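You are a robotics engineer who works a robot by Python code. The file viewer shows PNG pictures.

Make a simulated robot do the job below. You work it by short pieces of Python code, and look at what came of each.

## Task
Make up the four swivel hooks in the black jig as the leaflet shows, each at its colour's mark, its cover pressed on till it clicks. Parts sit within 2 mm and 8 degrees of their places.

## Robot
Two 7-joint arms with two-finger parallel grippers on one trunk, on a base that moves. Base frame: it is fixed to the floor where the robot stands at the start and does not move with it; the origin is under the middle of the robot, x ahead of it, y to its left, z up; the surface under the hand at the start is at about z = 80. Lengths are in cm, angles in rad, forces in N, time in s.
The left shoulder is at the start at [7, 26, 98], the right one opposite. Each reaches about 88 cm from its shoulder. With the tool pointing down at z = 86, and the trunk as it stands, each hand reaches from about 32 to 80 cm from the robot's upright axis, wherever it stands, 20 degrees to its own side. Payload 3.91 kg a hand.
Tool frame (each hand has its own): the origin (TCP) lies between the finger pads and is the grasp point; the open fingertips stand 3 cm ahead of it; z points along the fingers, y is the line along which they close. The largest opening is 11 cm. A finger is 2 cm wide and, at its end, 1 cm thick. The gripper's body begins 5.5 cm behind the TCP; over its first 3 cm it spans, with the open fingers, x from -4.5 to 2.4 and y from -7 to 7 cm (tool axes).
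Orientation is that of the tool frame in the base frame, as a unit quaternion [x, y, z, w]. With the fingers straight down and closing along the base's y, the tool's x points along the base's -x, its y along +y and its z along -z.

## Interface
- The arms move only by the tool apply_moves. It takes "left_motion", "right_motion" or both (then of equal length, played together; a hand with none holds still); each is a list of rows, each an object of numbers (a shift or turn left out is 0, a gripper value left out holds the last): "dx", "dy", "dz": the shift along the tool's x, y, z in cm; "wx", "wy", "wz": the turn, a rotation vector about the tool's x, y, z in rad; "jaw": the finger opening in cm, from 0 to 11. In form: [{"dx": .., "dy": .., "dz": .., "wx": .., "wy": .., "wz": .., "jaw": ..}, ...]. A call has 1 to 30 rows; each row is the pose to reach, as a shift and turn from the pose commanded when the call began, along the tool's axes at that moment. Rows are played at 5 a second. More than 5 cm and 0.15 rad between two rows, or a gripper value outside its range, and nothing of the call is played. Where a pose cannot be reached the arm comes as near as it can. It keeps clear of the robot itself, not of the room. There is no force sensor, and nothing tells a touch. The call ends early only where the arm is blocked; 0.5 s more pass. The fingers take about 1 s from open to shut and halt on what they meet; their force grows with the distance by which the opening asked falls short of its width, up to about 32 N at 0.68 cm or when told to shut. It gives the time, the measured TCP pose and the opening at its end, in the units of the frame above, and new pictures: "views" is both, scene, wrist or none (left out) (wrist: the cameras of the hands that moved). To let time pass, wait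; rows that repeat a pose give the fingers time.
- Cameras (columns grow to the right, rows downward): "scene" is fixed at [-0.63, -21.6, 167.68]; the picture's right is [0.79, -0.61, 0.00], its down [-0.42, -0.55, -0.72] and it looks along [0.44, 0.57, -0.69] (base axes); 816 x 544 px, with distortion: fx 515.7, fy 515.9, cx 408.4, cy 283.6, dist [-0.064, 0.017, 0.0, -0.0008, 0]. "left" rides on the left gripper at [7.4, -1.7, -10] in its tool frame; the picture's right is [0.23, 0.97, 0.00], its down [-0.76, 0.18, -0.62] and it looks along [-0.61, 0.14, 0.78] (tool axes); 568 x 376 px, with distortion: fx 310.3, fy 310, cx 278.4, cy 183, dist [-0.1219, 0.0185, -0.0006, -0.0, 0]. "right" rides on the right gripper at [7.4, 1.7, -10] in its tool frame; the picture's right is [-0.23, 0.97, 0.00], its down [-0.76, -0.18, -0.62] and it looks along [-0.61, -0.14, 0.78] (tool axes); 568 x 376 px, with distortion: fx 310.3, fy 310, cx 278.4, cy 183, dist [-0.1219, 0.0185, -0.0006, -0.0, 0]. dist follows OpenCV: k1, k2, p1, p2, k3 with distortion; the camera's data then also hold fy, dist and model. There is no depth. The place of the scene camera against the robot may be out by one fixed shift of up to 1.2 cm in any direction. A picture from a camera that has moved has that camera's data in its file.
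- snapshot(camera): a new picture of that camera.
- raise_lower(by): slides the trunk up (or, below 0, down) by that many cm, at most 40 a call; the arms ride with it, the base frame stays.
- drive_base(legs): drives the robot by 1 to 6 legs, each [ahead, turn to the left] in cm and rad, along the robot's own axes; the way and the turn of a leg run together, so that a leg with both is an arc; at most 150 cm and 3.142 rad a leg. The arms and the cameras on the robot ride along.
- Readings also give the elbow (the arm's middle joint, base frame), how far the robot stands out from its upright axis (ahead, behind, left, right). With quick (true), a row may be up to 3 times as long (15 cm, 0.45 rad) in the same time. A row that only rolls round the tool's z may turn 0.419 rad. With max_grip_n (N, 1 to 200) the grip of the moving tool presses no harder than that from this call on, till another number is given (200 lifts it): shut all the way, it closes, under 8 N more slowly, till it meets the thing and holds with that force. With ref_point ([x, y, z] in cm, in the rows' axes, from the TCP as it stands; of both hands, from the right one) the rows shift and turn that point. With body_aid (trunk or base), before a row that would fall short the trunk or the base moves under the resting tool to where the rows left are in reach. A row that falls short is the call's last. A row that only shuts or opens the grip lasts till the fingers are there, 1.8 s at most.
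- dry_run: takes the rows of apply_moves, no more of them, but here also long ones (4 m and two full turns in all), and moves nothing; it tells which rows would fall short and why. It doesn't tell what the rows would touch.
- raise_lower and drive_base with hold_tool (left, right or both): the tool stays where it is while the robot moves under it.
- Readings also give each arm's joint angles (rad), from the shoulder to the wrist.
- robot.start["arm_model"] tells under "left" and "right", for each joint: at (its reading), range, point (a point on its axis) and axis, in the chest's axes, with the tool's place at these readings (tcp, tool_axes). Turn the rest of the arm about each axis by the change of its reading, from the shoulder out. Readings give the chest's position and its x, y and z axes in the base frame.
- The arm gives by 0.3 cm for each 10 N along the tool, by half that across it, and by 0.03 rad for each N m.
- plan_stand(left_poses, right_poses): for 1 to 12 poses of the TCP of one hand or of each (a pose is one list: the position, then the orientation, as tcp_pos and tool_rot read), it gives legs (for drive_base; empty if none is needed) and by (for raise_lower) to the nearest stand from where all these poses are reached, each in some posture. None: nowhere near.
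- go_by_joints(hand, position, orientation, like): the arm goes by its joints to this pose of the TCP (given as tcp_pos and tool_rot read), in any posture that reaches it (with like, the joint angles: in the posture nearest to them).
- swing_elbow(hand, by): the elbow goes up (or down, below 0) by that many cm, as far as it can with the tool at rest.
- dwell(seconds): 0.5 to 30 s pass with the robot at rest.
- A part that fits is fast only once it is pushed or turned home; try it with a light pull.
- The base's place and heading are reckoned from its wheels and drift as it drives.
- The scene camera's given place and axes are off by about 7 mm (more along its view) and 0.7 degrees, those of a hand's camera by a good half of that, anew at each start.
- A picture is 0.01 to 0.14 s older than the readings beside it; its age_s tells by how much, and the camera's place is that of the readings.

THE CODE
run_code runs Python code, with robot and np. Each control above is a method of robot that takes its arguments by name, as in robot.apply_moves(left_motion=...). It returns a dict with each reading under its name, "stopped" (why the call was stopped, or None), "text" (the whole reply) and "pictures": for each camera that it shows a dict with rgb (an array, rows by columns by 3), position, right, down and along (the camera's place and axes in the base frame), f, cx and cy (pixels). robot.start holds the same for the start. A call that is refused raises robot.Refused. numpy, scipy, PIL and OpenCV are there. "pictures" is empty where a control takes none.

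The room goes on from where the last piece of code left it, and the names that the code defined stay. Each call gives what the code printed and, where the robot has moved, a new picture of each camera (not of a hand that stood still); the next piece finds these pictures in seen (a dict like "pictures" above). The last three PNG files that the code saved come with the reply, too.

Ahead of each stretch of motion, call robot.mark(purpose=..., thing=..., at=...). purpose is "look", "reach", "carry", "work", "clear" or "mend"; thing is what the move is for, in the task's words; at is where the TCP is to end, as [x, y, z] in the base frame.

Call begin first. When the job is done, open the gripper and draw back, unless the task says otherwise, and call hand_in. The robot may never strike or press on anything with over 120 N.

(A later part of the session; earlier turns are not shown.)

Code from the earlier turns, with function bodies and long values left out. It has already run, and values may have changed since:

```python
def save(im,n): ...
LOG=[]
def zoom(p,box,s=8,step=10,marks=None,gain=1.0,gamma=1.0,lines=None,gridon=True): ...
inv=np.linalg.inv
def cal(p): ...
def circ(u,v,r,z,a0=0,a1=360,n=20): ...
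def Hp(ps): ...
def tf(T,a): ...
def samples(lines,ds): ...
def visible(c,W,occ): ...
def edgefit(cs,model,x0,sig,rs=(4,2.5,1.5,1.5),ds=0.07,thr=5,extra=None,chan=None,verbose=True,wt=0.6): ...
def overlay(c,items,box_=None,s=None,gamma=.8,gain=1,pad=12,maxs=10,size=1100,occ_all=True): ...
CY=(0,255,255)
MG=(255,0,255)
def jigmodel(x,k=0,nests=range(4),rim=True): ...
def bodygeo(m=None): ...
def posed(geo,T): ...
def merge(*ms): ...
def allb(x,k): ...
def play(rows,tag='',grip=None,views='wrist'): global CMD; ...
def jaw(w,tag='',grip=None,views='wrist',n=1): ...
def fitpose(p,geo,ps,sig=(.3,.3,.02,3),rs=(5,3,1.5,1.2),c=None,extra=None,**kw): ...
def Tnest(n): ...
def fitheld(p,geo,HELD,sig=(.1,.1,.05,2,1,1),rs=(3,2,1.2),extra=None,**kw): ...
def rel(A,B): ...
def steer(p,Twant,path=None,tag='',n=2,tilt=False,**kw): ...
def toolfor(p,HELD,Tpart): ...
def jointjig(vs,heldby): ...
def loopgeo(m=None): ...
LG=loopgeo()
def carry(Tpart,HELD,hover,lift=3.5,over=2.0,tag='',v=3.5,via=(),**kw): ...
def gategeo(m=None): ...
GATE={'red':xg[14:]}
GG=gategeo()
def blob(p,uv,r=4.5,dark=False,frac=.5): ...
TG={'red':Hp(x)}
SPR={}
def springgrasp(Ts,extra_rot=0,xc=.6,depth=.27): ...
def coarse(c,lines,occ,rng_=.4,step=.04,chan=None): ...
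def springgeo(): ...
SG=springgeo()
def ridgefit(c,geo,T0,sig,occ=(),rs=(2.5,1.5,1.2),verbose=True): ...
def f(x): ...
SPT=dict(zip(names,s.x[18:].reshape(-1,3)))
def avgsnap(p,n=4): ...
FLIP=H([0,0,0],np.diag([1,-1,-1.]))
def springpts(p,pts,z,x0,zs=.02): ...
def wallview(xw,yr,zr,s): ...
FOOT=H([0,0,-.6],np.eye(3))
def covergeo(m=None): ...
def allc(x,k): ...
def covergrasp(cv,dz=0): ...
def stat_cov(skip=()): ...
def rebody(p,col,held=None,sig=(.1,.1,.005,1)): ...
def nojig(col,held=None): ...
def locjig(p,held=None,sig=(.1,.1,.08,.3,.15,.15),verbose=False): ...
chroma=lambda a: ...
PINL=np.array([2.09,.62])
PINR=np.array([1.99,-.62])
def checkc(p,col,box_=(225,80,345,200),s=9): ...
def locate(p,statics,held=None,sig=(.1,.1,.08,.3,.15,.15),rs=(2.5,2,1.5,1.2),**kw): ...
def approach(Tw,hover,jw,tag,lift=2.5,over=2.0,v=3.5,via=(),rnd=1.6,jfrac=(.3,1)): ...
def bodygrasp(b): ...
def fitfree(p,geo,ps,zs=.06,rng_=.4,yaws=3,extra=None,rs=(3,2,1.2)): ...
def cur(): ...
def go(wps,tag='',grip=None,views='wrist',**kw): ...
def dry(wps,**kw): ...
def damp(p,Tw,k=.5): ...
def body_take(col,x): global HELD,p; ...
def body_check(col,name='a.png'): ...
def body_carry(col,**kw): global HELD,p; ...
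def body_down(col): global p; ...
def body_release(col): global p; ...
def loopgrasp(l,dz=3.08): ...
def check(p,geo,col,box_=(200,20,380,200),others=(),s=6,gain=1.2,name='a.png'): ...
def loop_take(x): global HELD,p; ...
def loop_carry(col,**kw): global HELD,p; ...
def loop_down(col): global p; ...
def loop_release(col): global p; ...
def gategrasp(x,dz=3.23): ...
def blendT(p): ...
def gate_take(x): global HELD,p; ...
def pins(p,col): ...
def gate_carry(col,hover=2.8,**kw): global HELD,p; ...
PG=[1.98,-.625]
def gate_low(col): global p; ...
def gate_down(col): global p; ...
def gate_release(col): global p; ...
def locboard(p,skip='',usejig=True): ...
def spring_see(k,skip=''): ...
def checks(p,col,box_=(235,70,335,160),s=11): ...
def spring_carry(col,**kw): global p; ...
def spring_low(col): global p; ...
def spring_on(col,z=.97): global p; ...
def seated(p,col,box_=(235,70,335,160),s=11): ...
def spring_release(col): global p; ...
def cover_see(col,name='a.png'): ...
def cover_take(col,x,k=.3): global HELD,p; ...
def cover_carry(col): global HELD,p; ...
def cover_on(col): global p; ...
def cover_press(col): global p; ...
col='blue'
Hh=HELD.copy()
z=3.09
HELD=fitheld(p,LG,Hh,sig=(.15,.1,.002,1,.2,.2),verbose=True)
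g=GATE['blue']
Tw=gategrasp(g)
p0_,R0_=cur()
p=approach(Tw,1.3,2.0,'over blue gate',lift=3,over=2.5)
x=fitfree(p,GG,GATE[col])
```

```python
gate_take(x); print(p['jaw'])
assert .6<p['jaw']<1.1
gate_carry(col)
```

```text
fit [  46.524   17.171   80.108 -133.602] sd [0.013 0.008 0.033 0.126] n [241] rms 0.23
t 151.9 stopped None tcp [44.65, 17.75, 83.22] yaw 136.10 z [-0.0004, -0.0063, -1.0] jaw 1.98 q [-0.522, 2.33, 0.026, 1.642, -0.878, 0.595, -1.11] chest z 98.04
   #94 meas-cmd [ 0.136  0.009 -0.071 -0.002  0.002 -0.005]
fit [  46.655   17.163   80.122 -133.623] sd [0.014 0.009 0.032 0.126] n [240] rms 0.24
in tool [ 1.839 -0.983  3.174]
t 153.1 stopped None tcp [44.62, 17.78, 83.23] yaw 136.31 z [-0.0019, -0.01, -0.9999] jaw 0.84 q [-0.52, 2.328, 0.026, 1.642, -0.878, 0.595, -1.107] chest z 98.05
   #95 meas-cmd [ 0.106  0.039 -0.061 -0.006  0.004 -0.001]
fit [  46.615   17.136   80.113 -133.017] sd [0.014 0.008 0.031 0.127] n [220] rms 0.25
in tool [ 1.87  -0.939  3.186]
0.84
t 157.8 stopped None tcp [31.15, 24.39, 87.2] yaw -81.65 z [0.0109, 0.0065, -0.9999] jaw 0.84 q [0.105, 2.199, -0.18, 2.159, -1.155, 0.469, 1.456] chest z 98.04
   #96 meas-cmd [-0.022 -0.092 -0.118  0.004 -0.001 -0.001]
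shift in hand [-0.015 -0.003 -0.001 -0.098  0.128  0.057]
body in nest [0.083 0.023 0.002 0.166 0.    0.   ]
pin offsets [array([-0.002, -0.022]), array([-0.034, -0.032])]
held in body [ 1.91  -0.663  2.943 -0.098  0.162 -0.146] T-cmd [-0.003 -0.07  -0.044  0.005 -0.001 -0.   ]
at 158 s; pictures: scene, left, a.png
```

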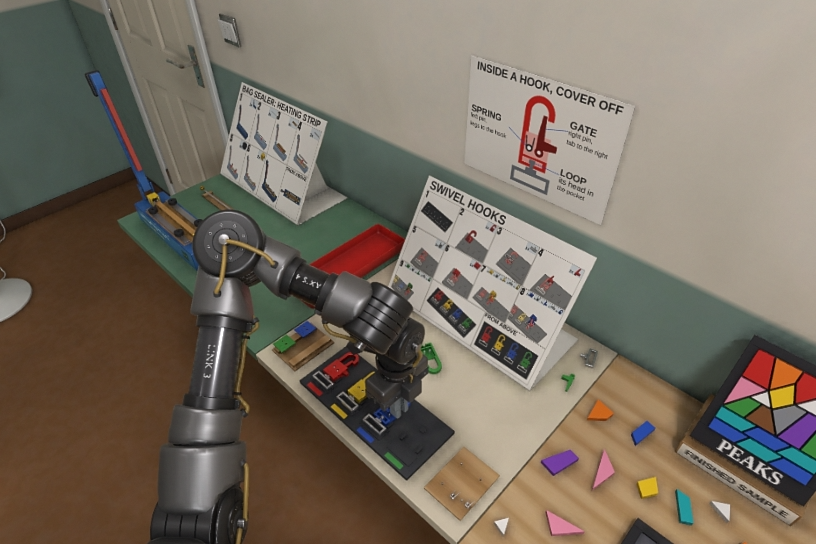

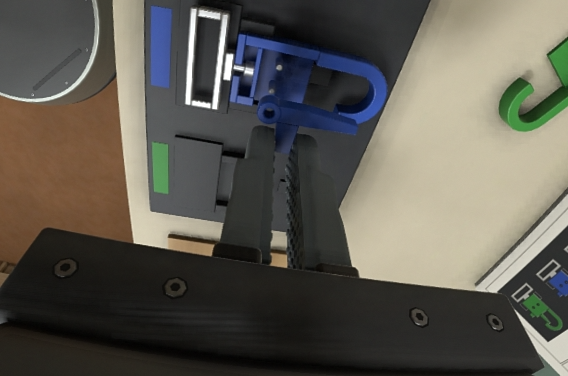

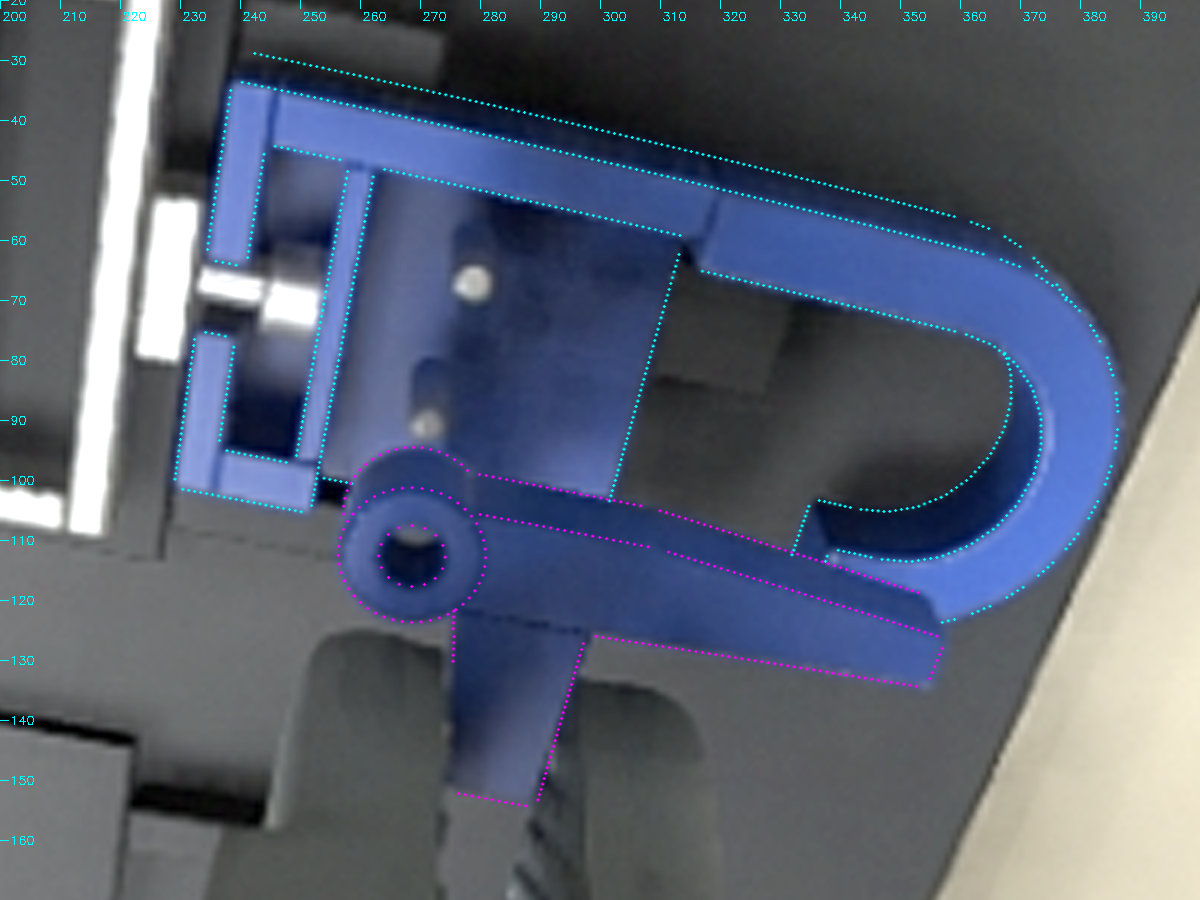

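```python
print(PG,PINR,PINL)
r=gate_low(col); print(r)
```

```text
[1.98, -0.625] [ 1.99 -0.62] [2.09 0.62]
t 158.9 stopped None tcp [31.11, 24.53, 85.86] yaw -81.97 z [0.0124, 0.0051, -0.9999] jaw 0.84 q [0.089, 2.173, -0.19, 2.168, -1.147, 0.431, 1.461] chest z 98.04
   #97 meas-cmd [-0.08   0.046  0.064  0.002 -0.003 -0.003]
held in body [ 1.984 -0.683  1.483 -0.298 -0.014 -0.088] T-cmd [ 0.05  -0.074  0.024  0.002 -0.001 -0.   ]
[ 1.984 -0.683  1.483 -0.298 -0.014 -0.088]
at 159 s; pictures: scene, left, a.png
```

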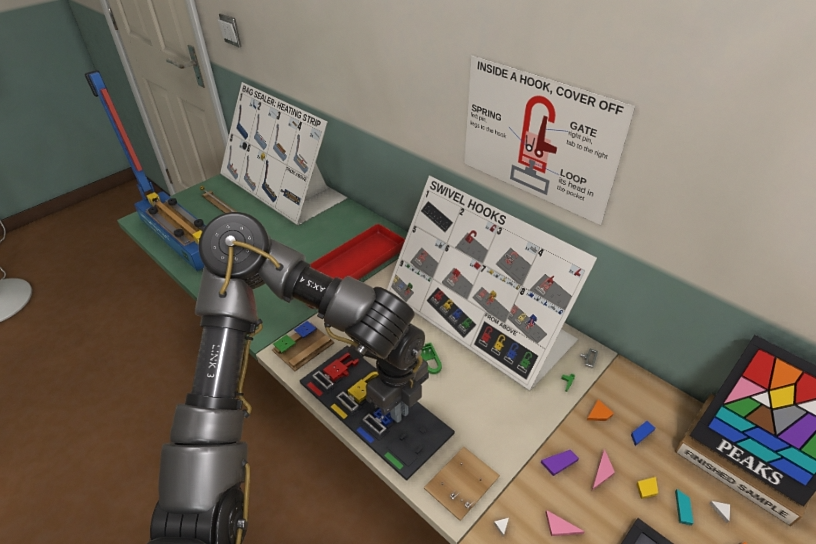

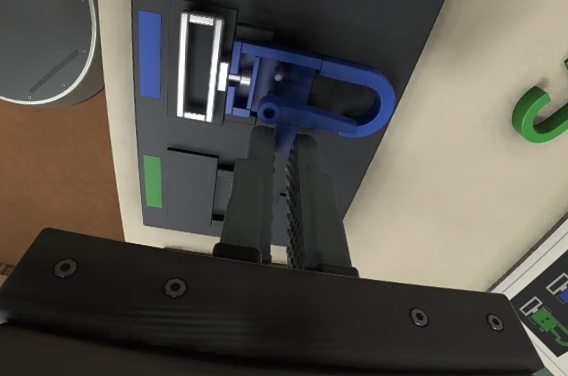

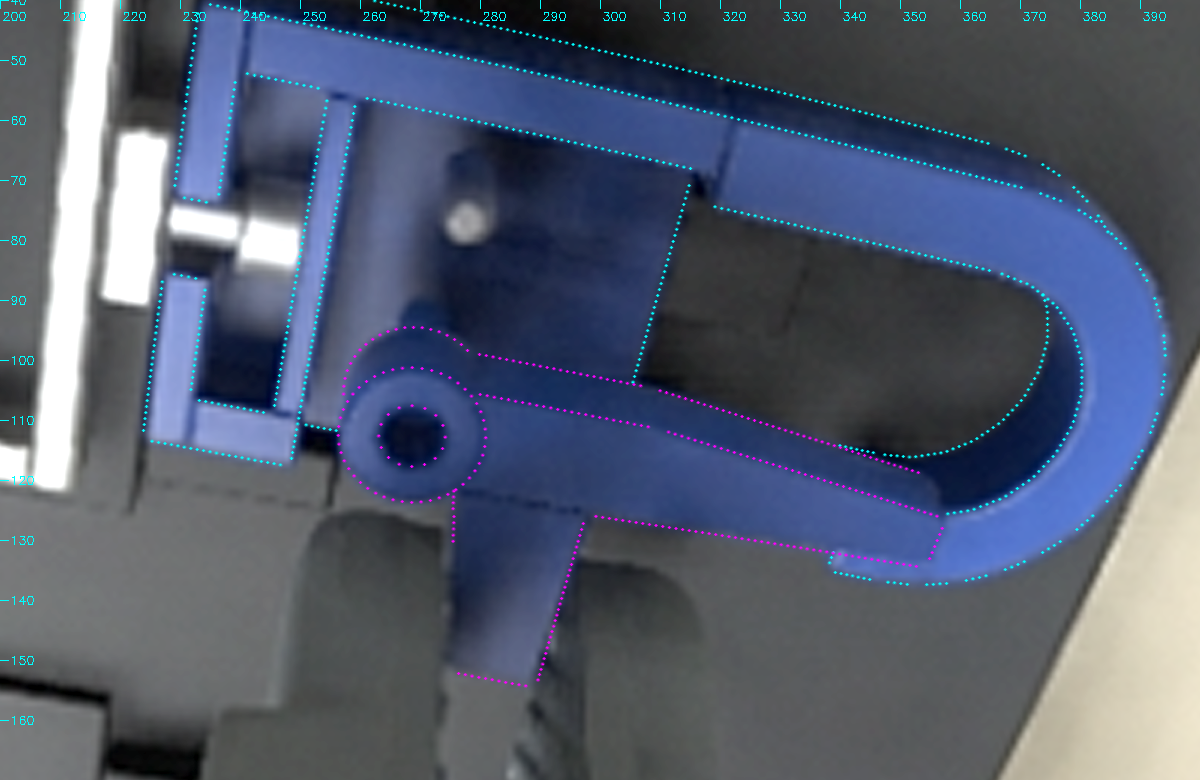

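```python
r=gate_down(col); print(r)
```

```text
t 160.3 stopped None tcp [31.19, 24.45, 84.68] yaw -81.97 z [0.0124, 0.0051, -0.9999] jaw 0.84 q [0.077, 2.152, -0.197, 2.175, -1.14, 0.398, 1.468] chest z 98.04
   #98 meas-cmd [ 0.023 -0.065  0.068  0.002 -0.003 -0.001]
shift in hand [ 0.018  0.011 -0.006  0.24   0.936 -0.661]
held in body [ 1.969 -0.681  0.326 -0.346  0.038 -0.351] T-cmd [ 0.043 -0.111  0.052  0.004 -0.005  0.001]
[ 1.969 -0.681  0.326 -0.346  0.038 -0.351]
at 160 s; pictures: scene, left, a.png
```

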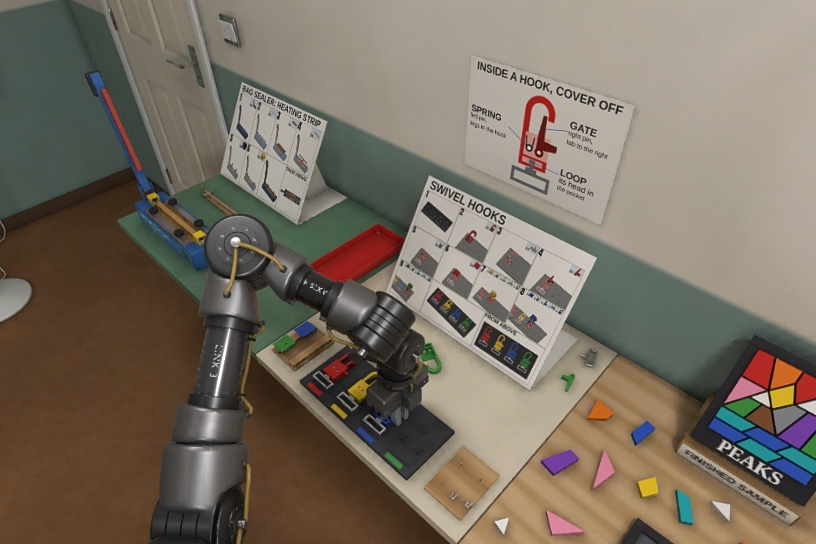

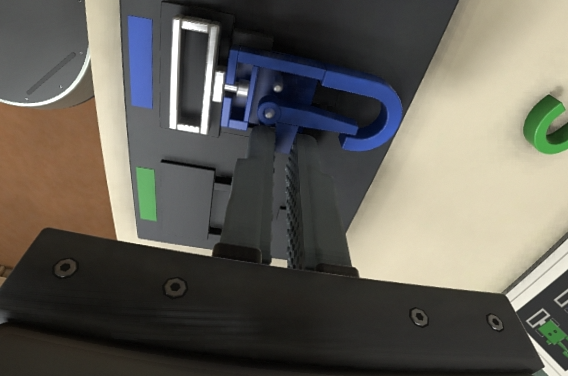

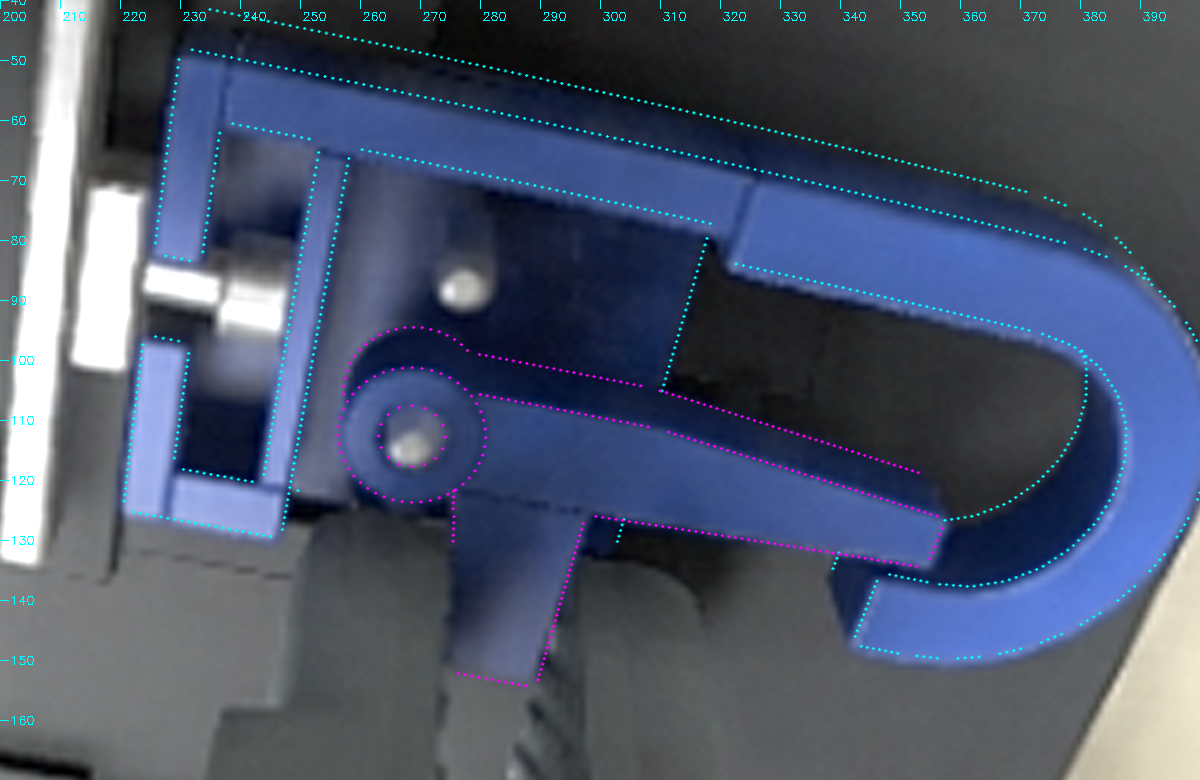

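```python
gate_release(col)
save(overlay(cal(p),[(*posed(GG,TG[col]),MG)],pad=50),'b.png')
print(SPR,SPT)
```

```text
t 160.9 stopped None tcp [31.23, 24.47, 84.65] yaw -81.97 z [0.0124, 0.0051, -0.9999] jaw 1.23 q [0.077, 2.15, -0.199, 2.175, -1.14, 0.398, 1.466] chest z 98.04
   #99 meas-cmd [ 0.063 -0.045  0.038  0.002 -0.003 -0.001]
body in nest [ 0.063 -0.016  0.006 -0.07   0.     0.   ]
gate in body [ 2.017 -0.638  0.239  0.002  0.     0.   ]
{'2': array([29.534,  6.801, 81.351,  7.131]), '3': array([30.507,  4.053, 81.356,  9.418])} {'c1': array([28.772, 10.67 , 81.356]), 'c2': array([29.534,  6.801, 81.351]), 'c3': array([30.507,  4.053, 81.356]), 'c4': array([33.516,  8.585, 81.354]), 'l1': array([29.883, 11.475, 80.812]), 'r1': array([30.119, 10.523, 81.359]), 'l2': array([30.771,  7.462, 80.815]), 'r2': array([30.86 ,  6.46 , 81.353]), 'l3': array([31.7  ,  4.755, 80.814]), 'r3': array([31.828,  3.768, 81.352]), 'l4': array([32.152,  8.845, 80.812]), 'r4': array([32.655,  9.658, 81.358]), 'p1': array([29.672,  9.72 , 81.163]), 'p2': array([30.354,  5.386, 81.169]), 'p3': array([34.784, 10.554, 81.165]), 'p4': array([35.472,  6.207, 81.171]), 'bNR': array([28.037,  3.001, 80.586])}
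at 161 s; pictures: scene, left, b.png
```

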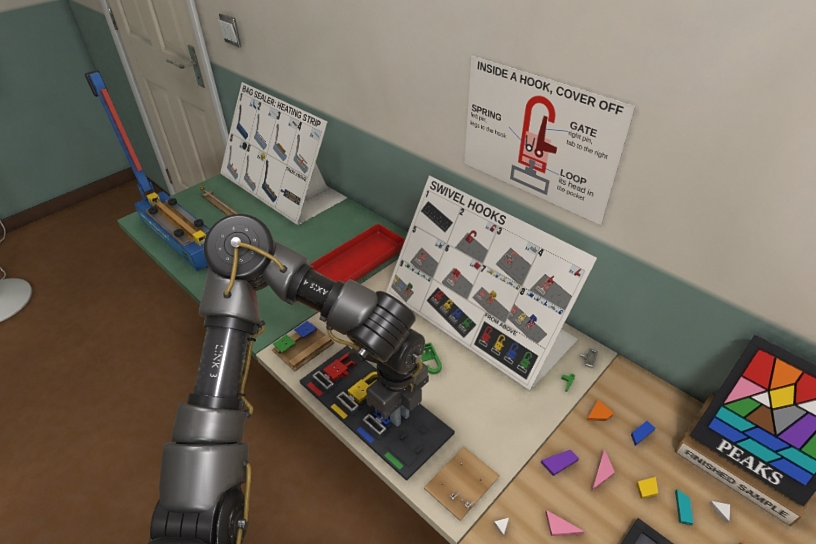

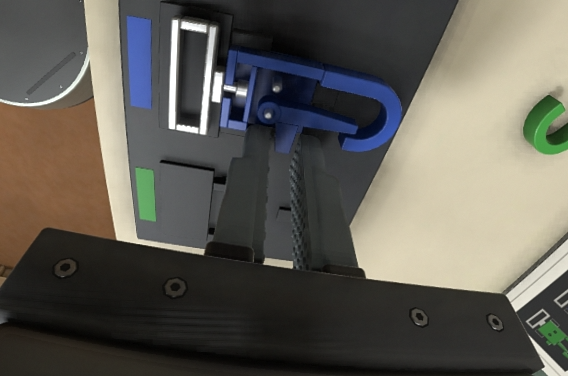

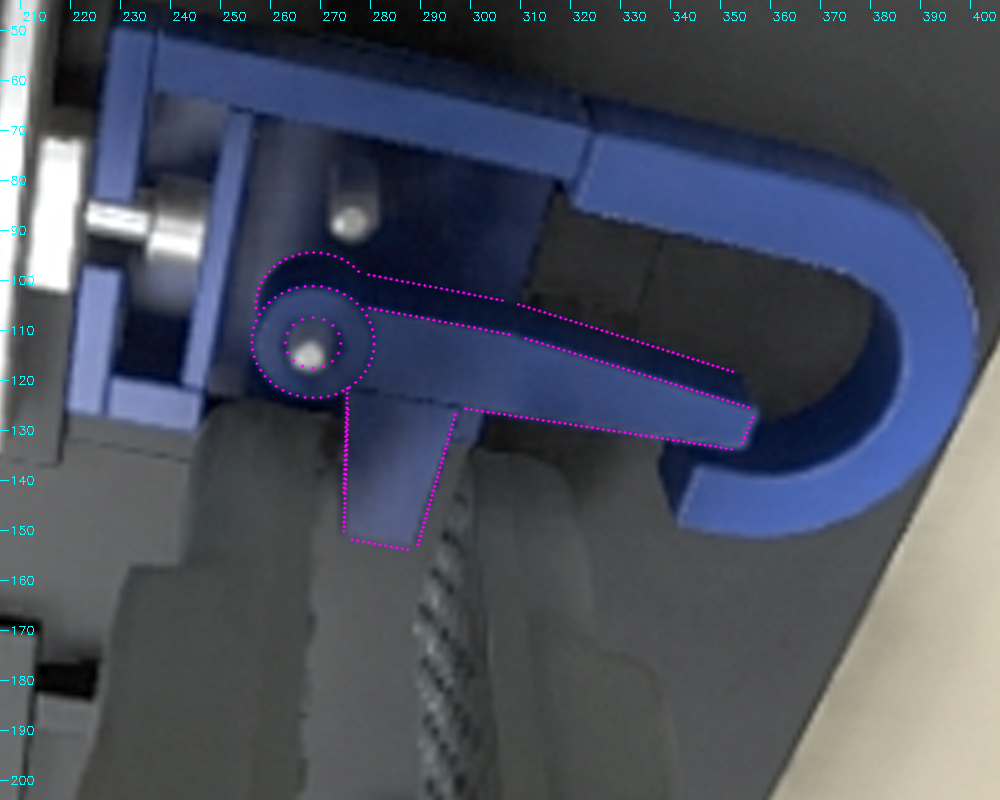

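```python
k='2'
Tw=springgrasp(Hp(SPR[k]),extra_rot=-16,xc=.55); print(Tw[:3,3])
robot.mark(purpose='reach',thing='spring',at=Tw[:3,3].tolist())
p=approach(Tw,.8,1.6,'over spring',lift=3.2,over=2.6,rnd=1.2)
Ts=spring_see(k)
```

```text
[29.004  6.947 84.071]
t 165.0 stopped None tcp [28.86, 6.92, 84.94] yaw 164.71 z [0.0, -0.0, -1.0] jaw 1.63 q [-0.487, 2.356, 0.442, 2.192, -1.002, 0.431, -0.01] chest z 97.97
   #100 meas-cmd [-0.074 -0.027  0.129  0.004  0.002 -0.003]
board fix [-0.047  0.053 -0.068] 5 rms 0.22 T-cmd [-0.047 -0.049  0.156  0.004  0.002 -0.001]
ridge [ 0.005  0.01  -0.     0.555] n 84 rms 0.22
in tool [ 0.65   0.086 -3.616 22.892 -0.008  0.016]
at 165 s; pictures: scene, left, a.png
```

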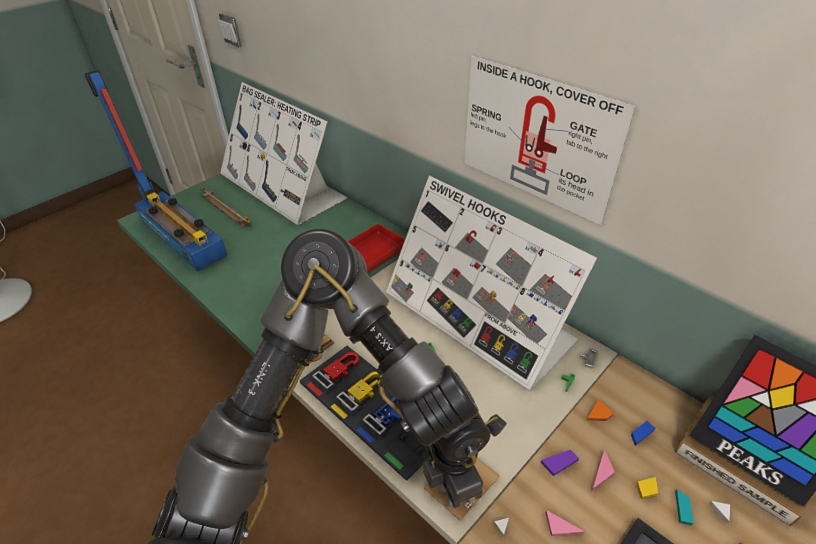

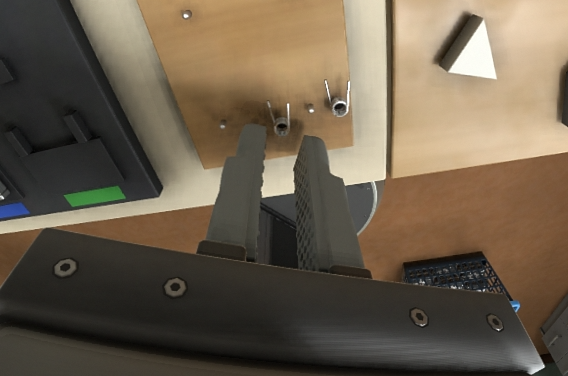

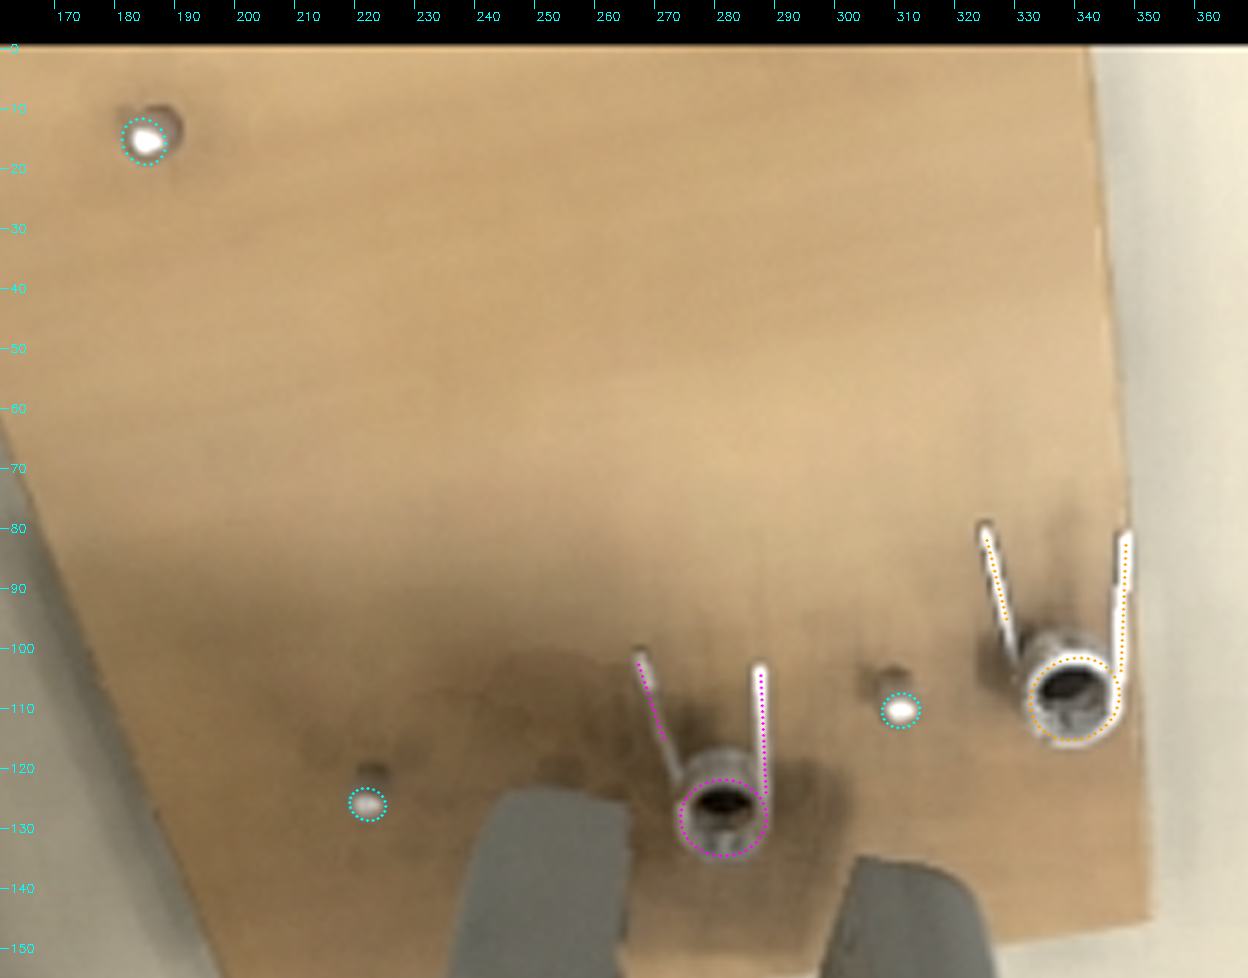

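```python
p=steer(p,damp(p,springgrasp(Ts,extra_rot=-16,xc=.55,depth=.31),.3),path=[(1,.3),(1,.7),(1,.95),(1,1)],tag='at spring')
Ts=spring_see(k)
for i,q in enumerate(LOG):
    if 'spring' in q.get('tag',''): print(i,q['tag'],q['jaw'],q['tcp'])
```

```text
t 166.3 stopped None tcp [28.98, 7.01, 83.85] yaw 165.30 z [-0.0022, -0.0017, -1.0] jaw 1.63 q [-0.51, 2.349, 0.436, 2.197, -0.99, 0.401, -0.002] chest z 97.97
   #101 meas-cmd [-0.039  0.028 -0.025  0.002  0.004  0.001]
board fix [-0.097  0.014 -0.01 ] 5 rms 0.25 T-cmd [-0.071  0.022  0.036  0.002  0.004  0.002]
ridge [-0.007  0.015 -0.     0.43 ] n 84 rms 0.18
in tool [ 0.61  -0.032 -2.559 22.194  0.078 -0.124]
27 springs side 3.0 [29.75 11.41 87.47]
28 springs front 3.0 [28.65  8.64 85.89]
29 above spring 1.56 [28.14 10.61 84.73]
30 at spring 1.56 [28.25 10.59 84.05]
31 grip spring 0.71 [28.3  10.49 84.21]
32 spring lifted 0.71 [28.11 10.68 85.83]
33 spring over red 0.71 [27.5  42.43 86.81]
34 spring low 0.71 [27.16 42.71 85.98]
35 spring on 0.71 [27.43 42.69 85.45]
36 spring released 1.28 [27.45 42.7  85.43]
66 above spring 1.55 [33.8   8.11 84.82]
67 at spring 1.55 [33.87  8.23 84.04]
68 grip spring 0.73 [33.87  8.26 84.02]
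69 spring over body 0.73 [28.17 35.16 86.74]
70 spring low 0.73 [28.19 35.16 85.85]
71 spring on 0.73 [28.09 35.15 85.33]
72 spring released 1.42 [28.13 35.04 85.37]
100 over spring 1.63 [28.86  6.92 84.94]
101 at spring 1.63 [28.98  7.01 83.85]
at 166 s; pictures: scene, left, a.png
```

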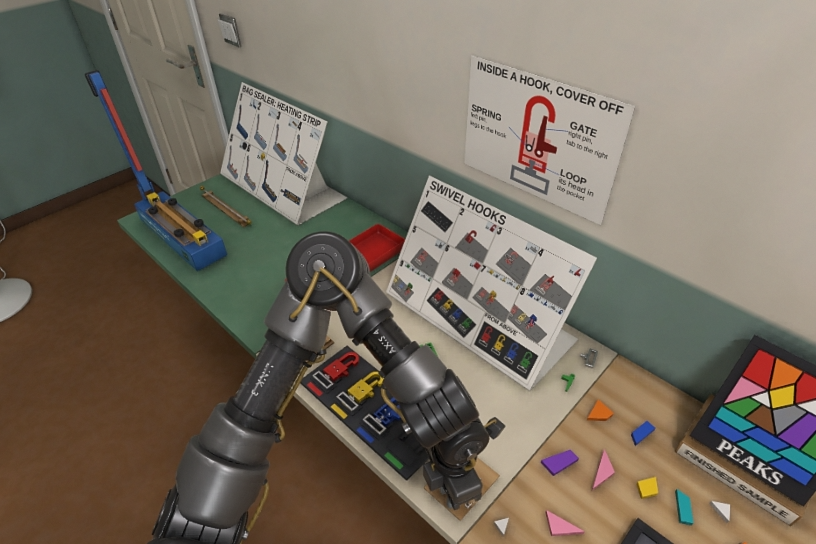

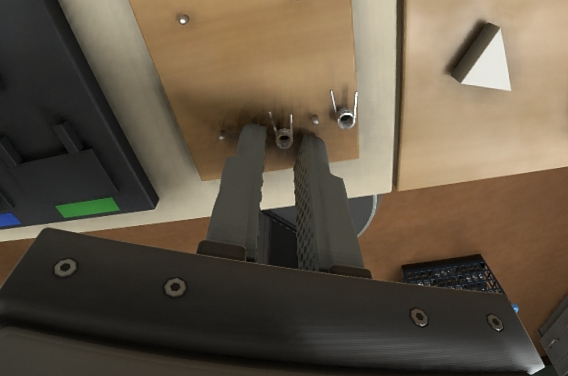

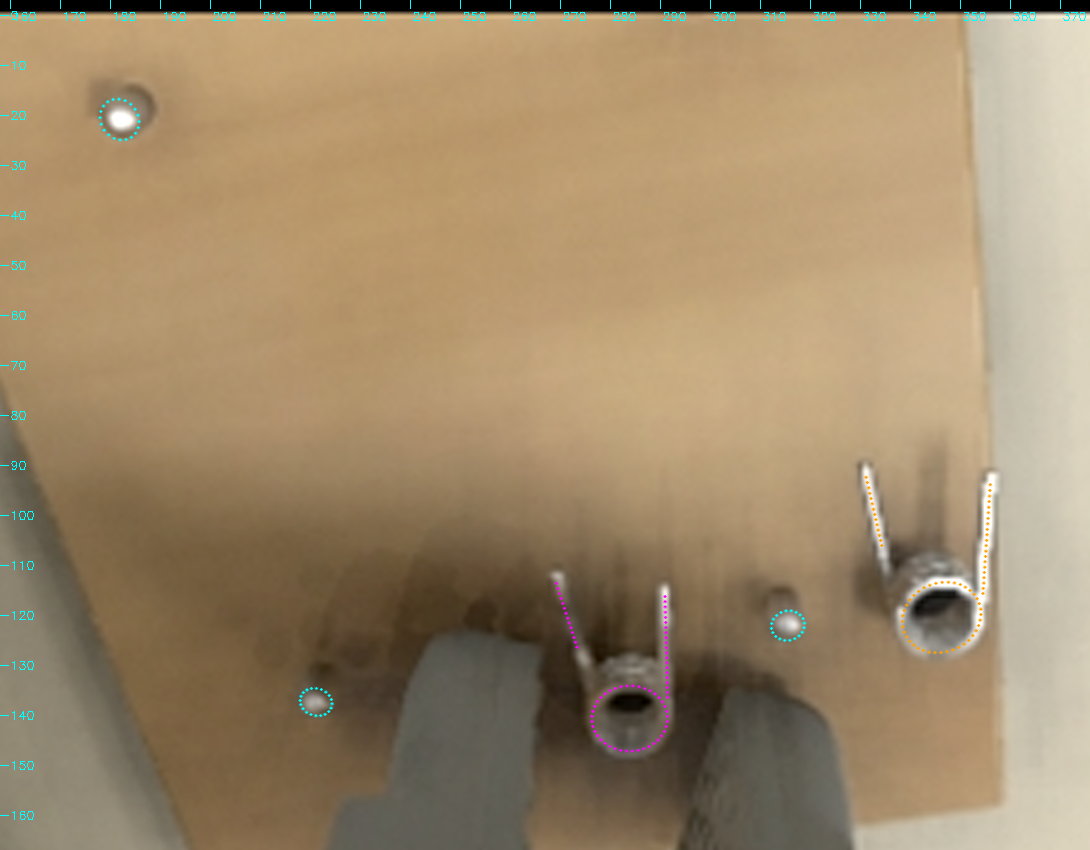

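```python
p=play([dict(dz=-.1,dy=.02),dict(dz=-.1,dy=.02,jaw=0.)],'grip spring',grip=7); avgsnap(p,3)
T=locboard(p,k); c=cal(p); Ts=ridgefit(c,SG,Hp(SPR[k]),[.08,.08,.002,2]); print('in tool',rel(FLIP,inv(T)@Ts))
a=overlay(c,[(*posed(SG,Ts),MG)],box_=(255,95,315,160),s=12,gain=1.3)
save(np.hstack([a,zoom(p,(255,95,315,160),12,gain=1.5),zoom(LOG[68],(255,95,315,160),12,gain=1.5)]),'a.png')
```

```text
t 167.8 stopped None tcp [28.96, 7.06, 83.94] yaw 165.18 z [-0.0022, -0.0017, -1.0] jaw 0.69 q [-0.508, 2.351, 0.436, 2.194, -0.991, 0.405, -0.002] chest z 97.97
   #102 meas-cmd [-0.054  0.097 -0.035  0.002  0.004 -0.001]
board fix [-0.062  0.046 -0.042] 4 rms 0.25 T-cmd [-0.051  0.01   0.064  0.002  0.004  0.   ]
ridge [ 0.011  0.022 -0.     0.62 ] n 54 rms 0.13
in tool [ 0.603  0.009 -2.687 22.485  0.077 -0.123]
at 168 s; pictures: scene, left
```

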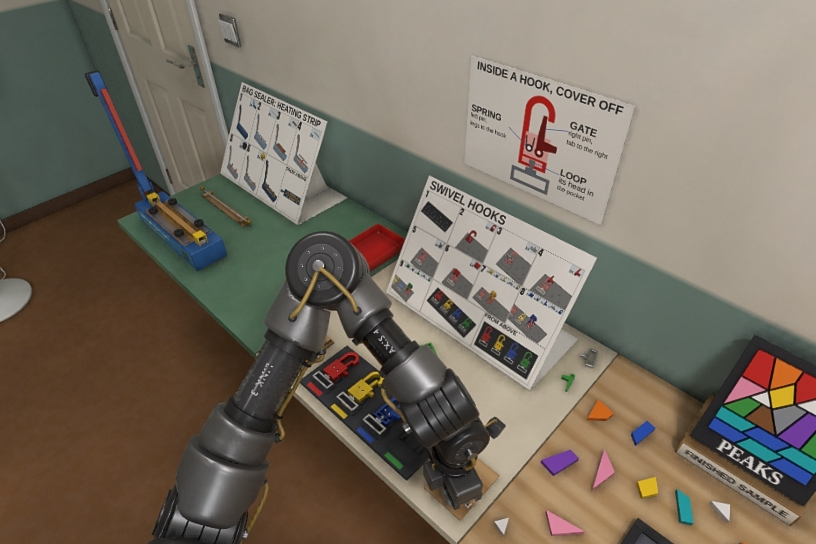

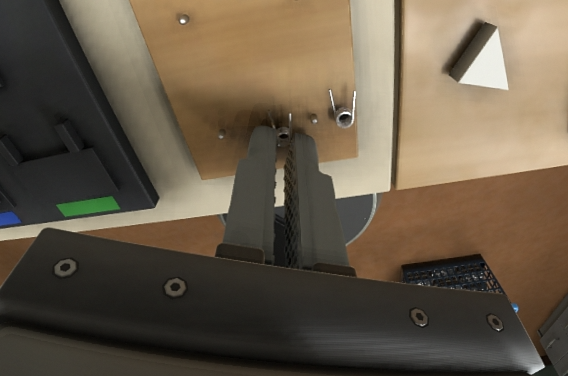

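```python
a=overlay(c,[(*posed(SG,Ts),MG)],box_=(262,100,305,155),s=11,gain=1.3)
save(np.hstack([a,zoom(p,(262,100,305,155),11,gain=1.5),zoom(LOG[68],(262,100,305,155),11,gain=1.5)]),'b.png')
```

```text
at 168 s; pictures: b.png
```

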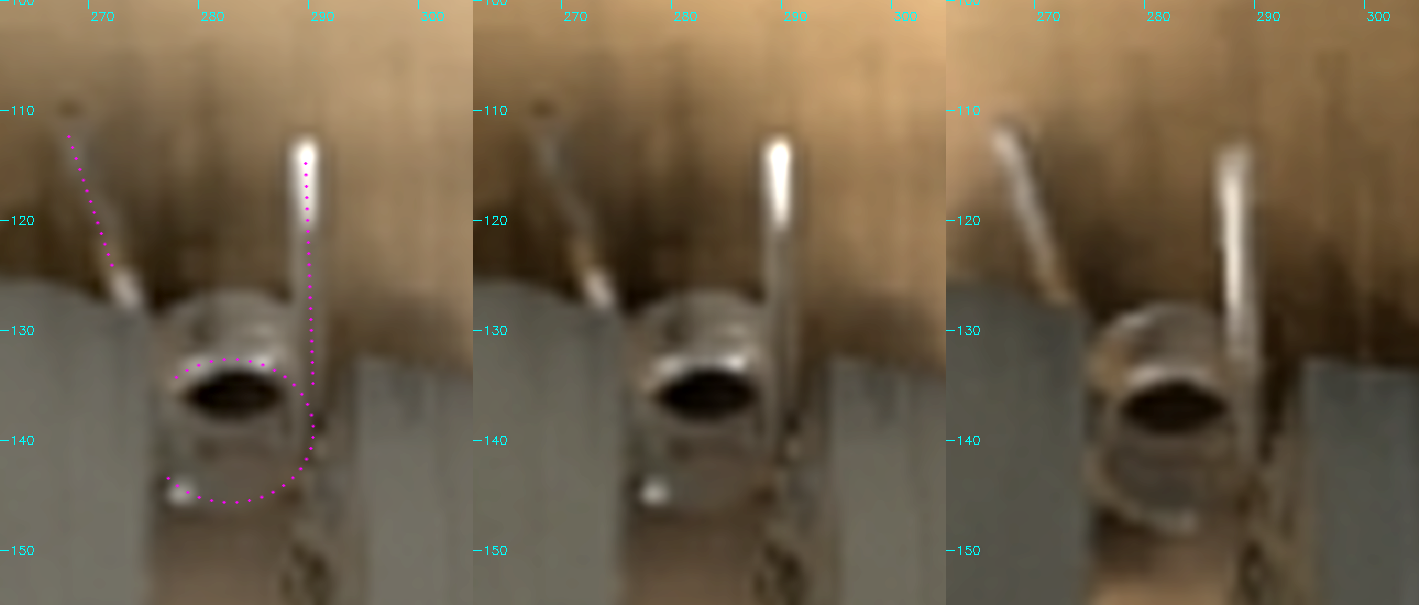

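```python
HELD=FLIP@Hp([.60,.01,-2.68,22.5,0,0]); del SPR[k]
r=spring_carry(col)
```

```text
t 170.3 stopped None tcp [29.33, 27.58, 86.83] yaw 166.56 z [0.003, -0.0084, -1.0] jaw 0.69 q [0.281, 2.176, -0.328, 2.201, -1.203, 0.463, -0.56] chest z 98.01
   #103 meas-cmd [ 0.031  0.056  0.062 -0.004 -0.001  0.001]
body in nest [ 0.099 -0.026  0.005 -0.362  0.     0.   ]
spring foot in body [ 2.016  0.579  2.396  0.257 -0.048  0.086] T-cmd [ 0.049 -0.063  0.056  0.003  0.003 -0.005]
at 170 s; pictures: scene, left, a.png
```

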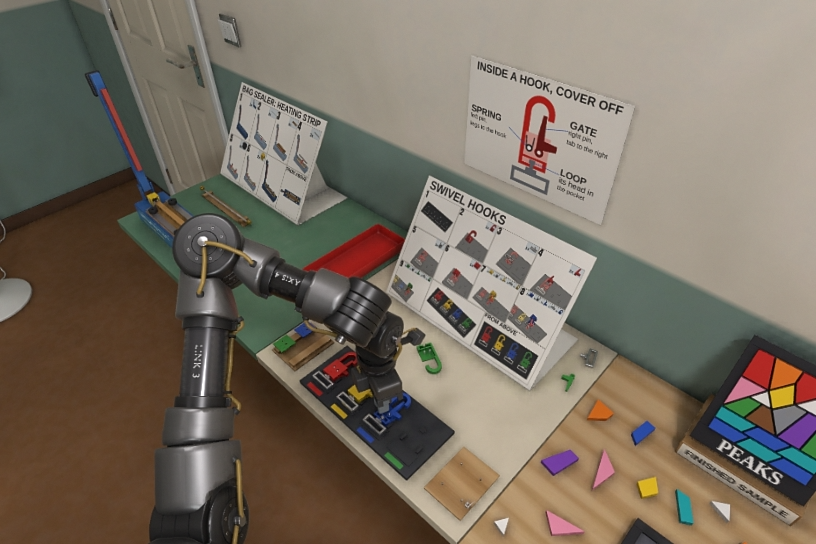

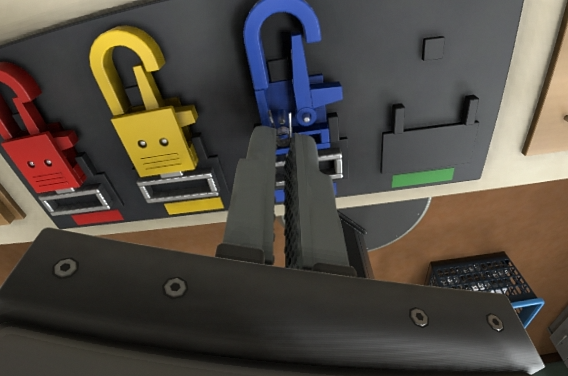

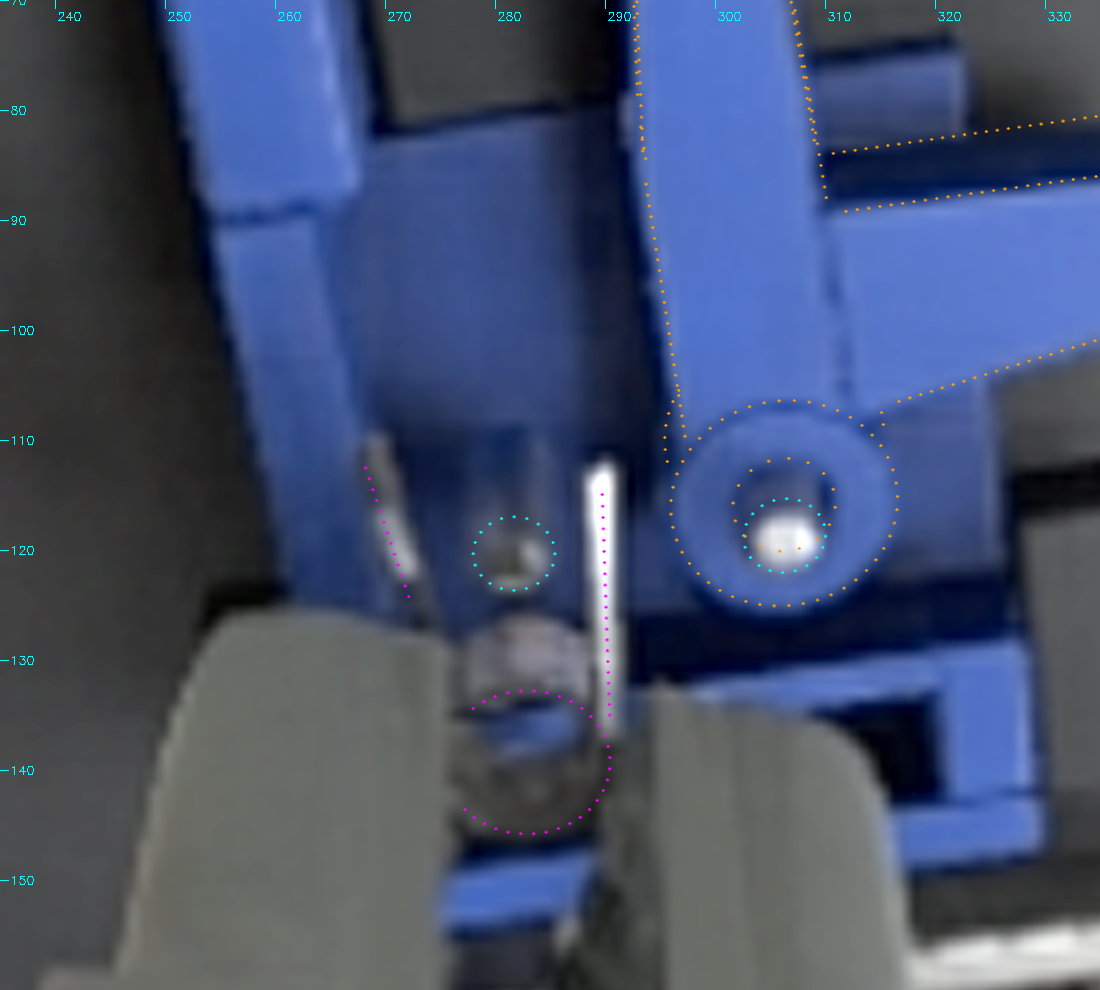

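```python
Hs=springpts(p,dict(rt=(289.6,113.2),lt=(268.9,110.4),tb=146.4,tf=133.6,bb=138.6,bf=125.8,cx=283.0),2.68,(.6,0,22.5))
print(rel(HELD,Hs))
print((Hs@FOOT)[:3,3],(HELD@FOOT)[:3,3])
```

```text
spring in tool: x 0.592 y 0.000 z 2.686 yaw 21.9 roll -1.6 pitch -1.5 res [ 0.5 -0.2 -0.7 -0.3  0.3  0.3 -0.1  0.   0.2]
[-0.011 -0.007 -0.006 -0.594 -1.646 -1.521]
[0.613 0.011 3.286] [ 0.6  -0.01  3.28]
at 170 s; pictures: none, as the robot has not moved
```

```python
HELD=FLIP@Hp([.605,-.005,-2.68,22.0,0,0])
r=spring_low(col)
```

```text
t 171.4 stopped None tcp [29.33, 27.63, 85.71] yaw 165.86 z [0.003, -0.0084, -1.0] jaw 0.69 q [0.278, 2.157, -0.342, 2.206, -1.196, 0.435, -0.571] chest z 98.01
   #104 meas-cmd [-0.03   0.065 -0.113 -0.004 -0.001  0.002]
body in nest [ 0.072 -0.008  0.005 -0.146  0.     0.   ]
spring foot in body [ 2.066  0.612  1.35  -1.017 -0.257 -0.035] T-cmd [-0.008 -0.01  -0.046 -0.     0.001 -0.001]
at 171 s; pictures: scene, left, a.png
```

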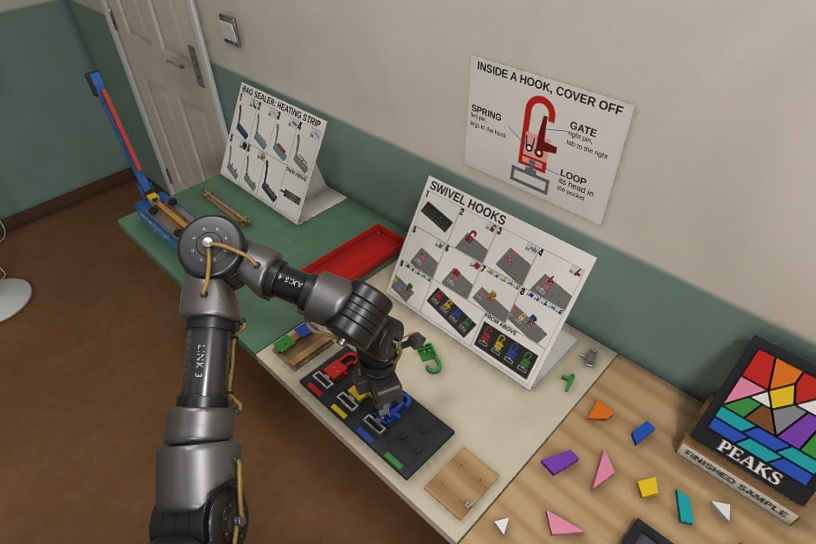

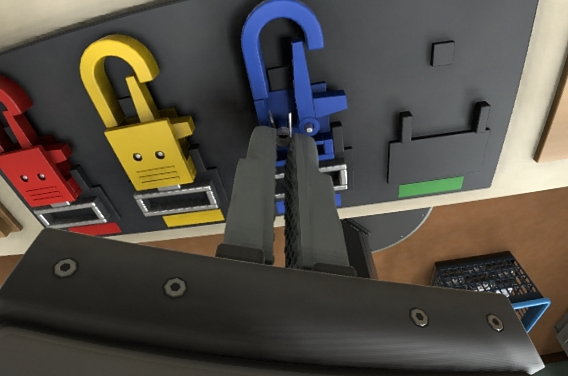

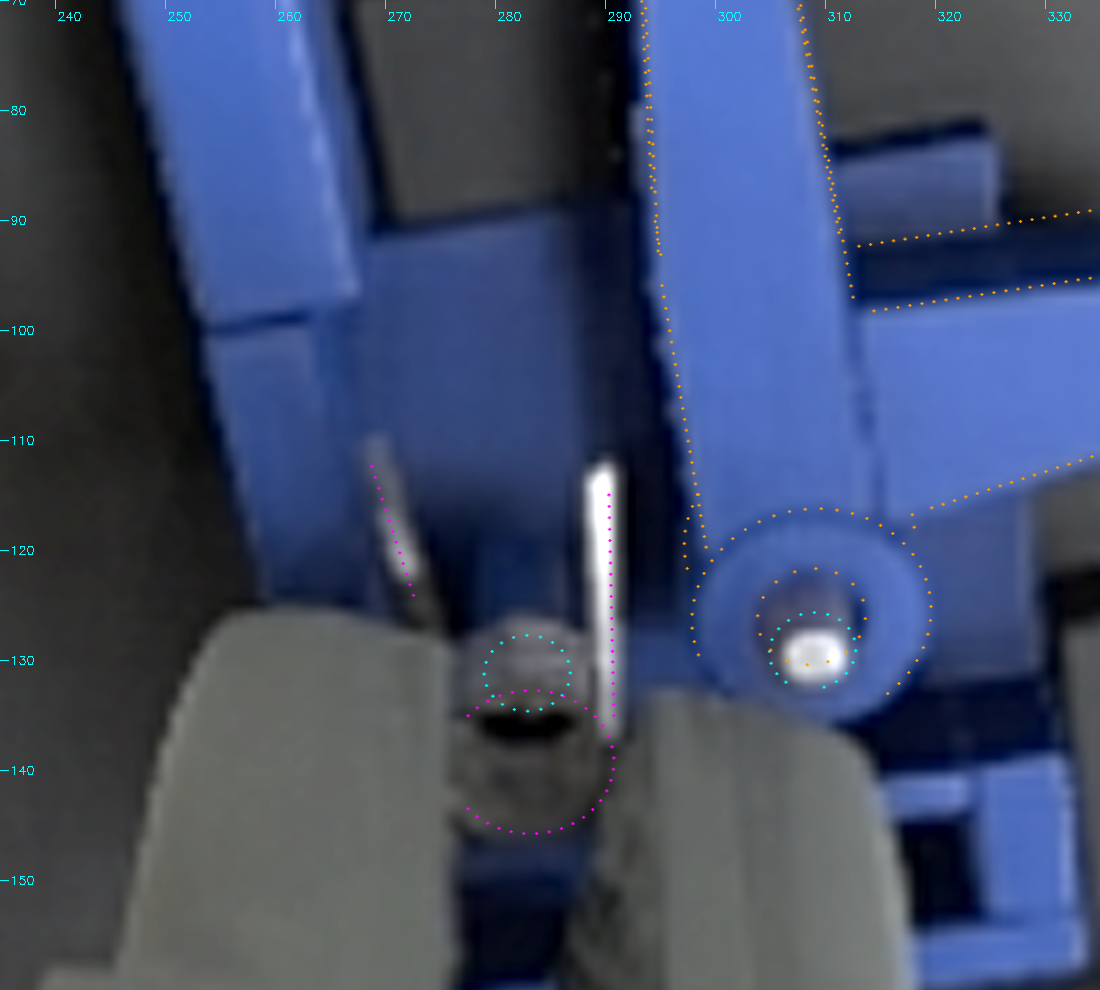

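```python
r=spring_on(col)
```

```text
t 172.5 stopped None tcp [29.42, 27.8, 85.52] yaw 165.87 z [0.005, -0.0087, -0.9999] jaw 0.69 q [0.281, 2.15, -0.353, 2.208, -1.194, 0.424, -0.571] chest z 98.01
   #105 meas-cmd [ 0.061  0.226  0.078 -0.005 -0.003  0.001]
body in nest [ 0.094  0.02   0.005 -0.139  0.     0.   ]
spring foot in body [ 2.085  0.666  1.025 -1.228 -0.158  0.094] T-cmd [ 0.03   0.066  0.011  0.001  0.003 -0.005]
at 173 s; pictures: scene, left, a.png
```

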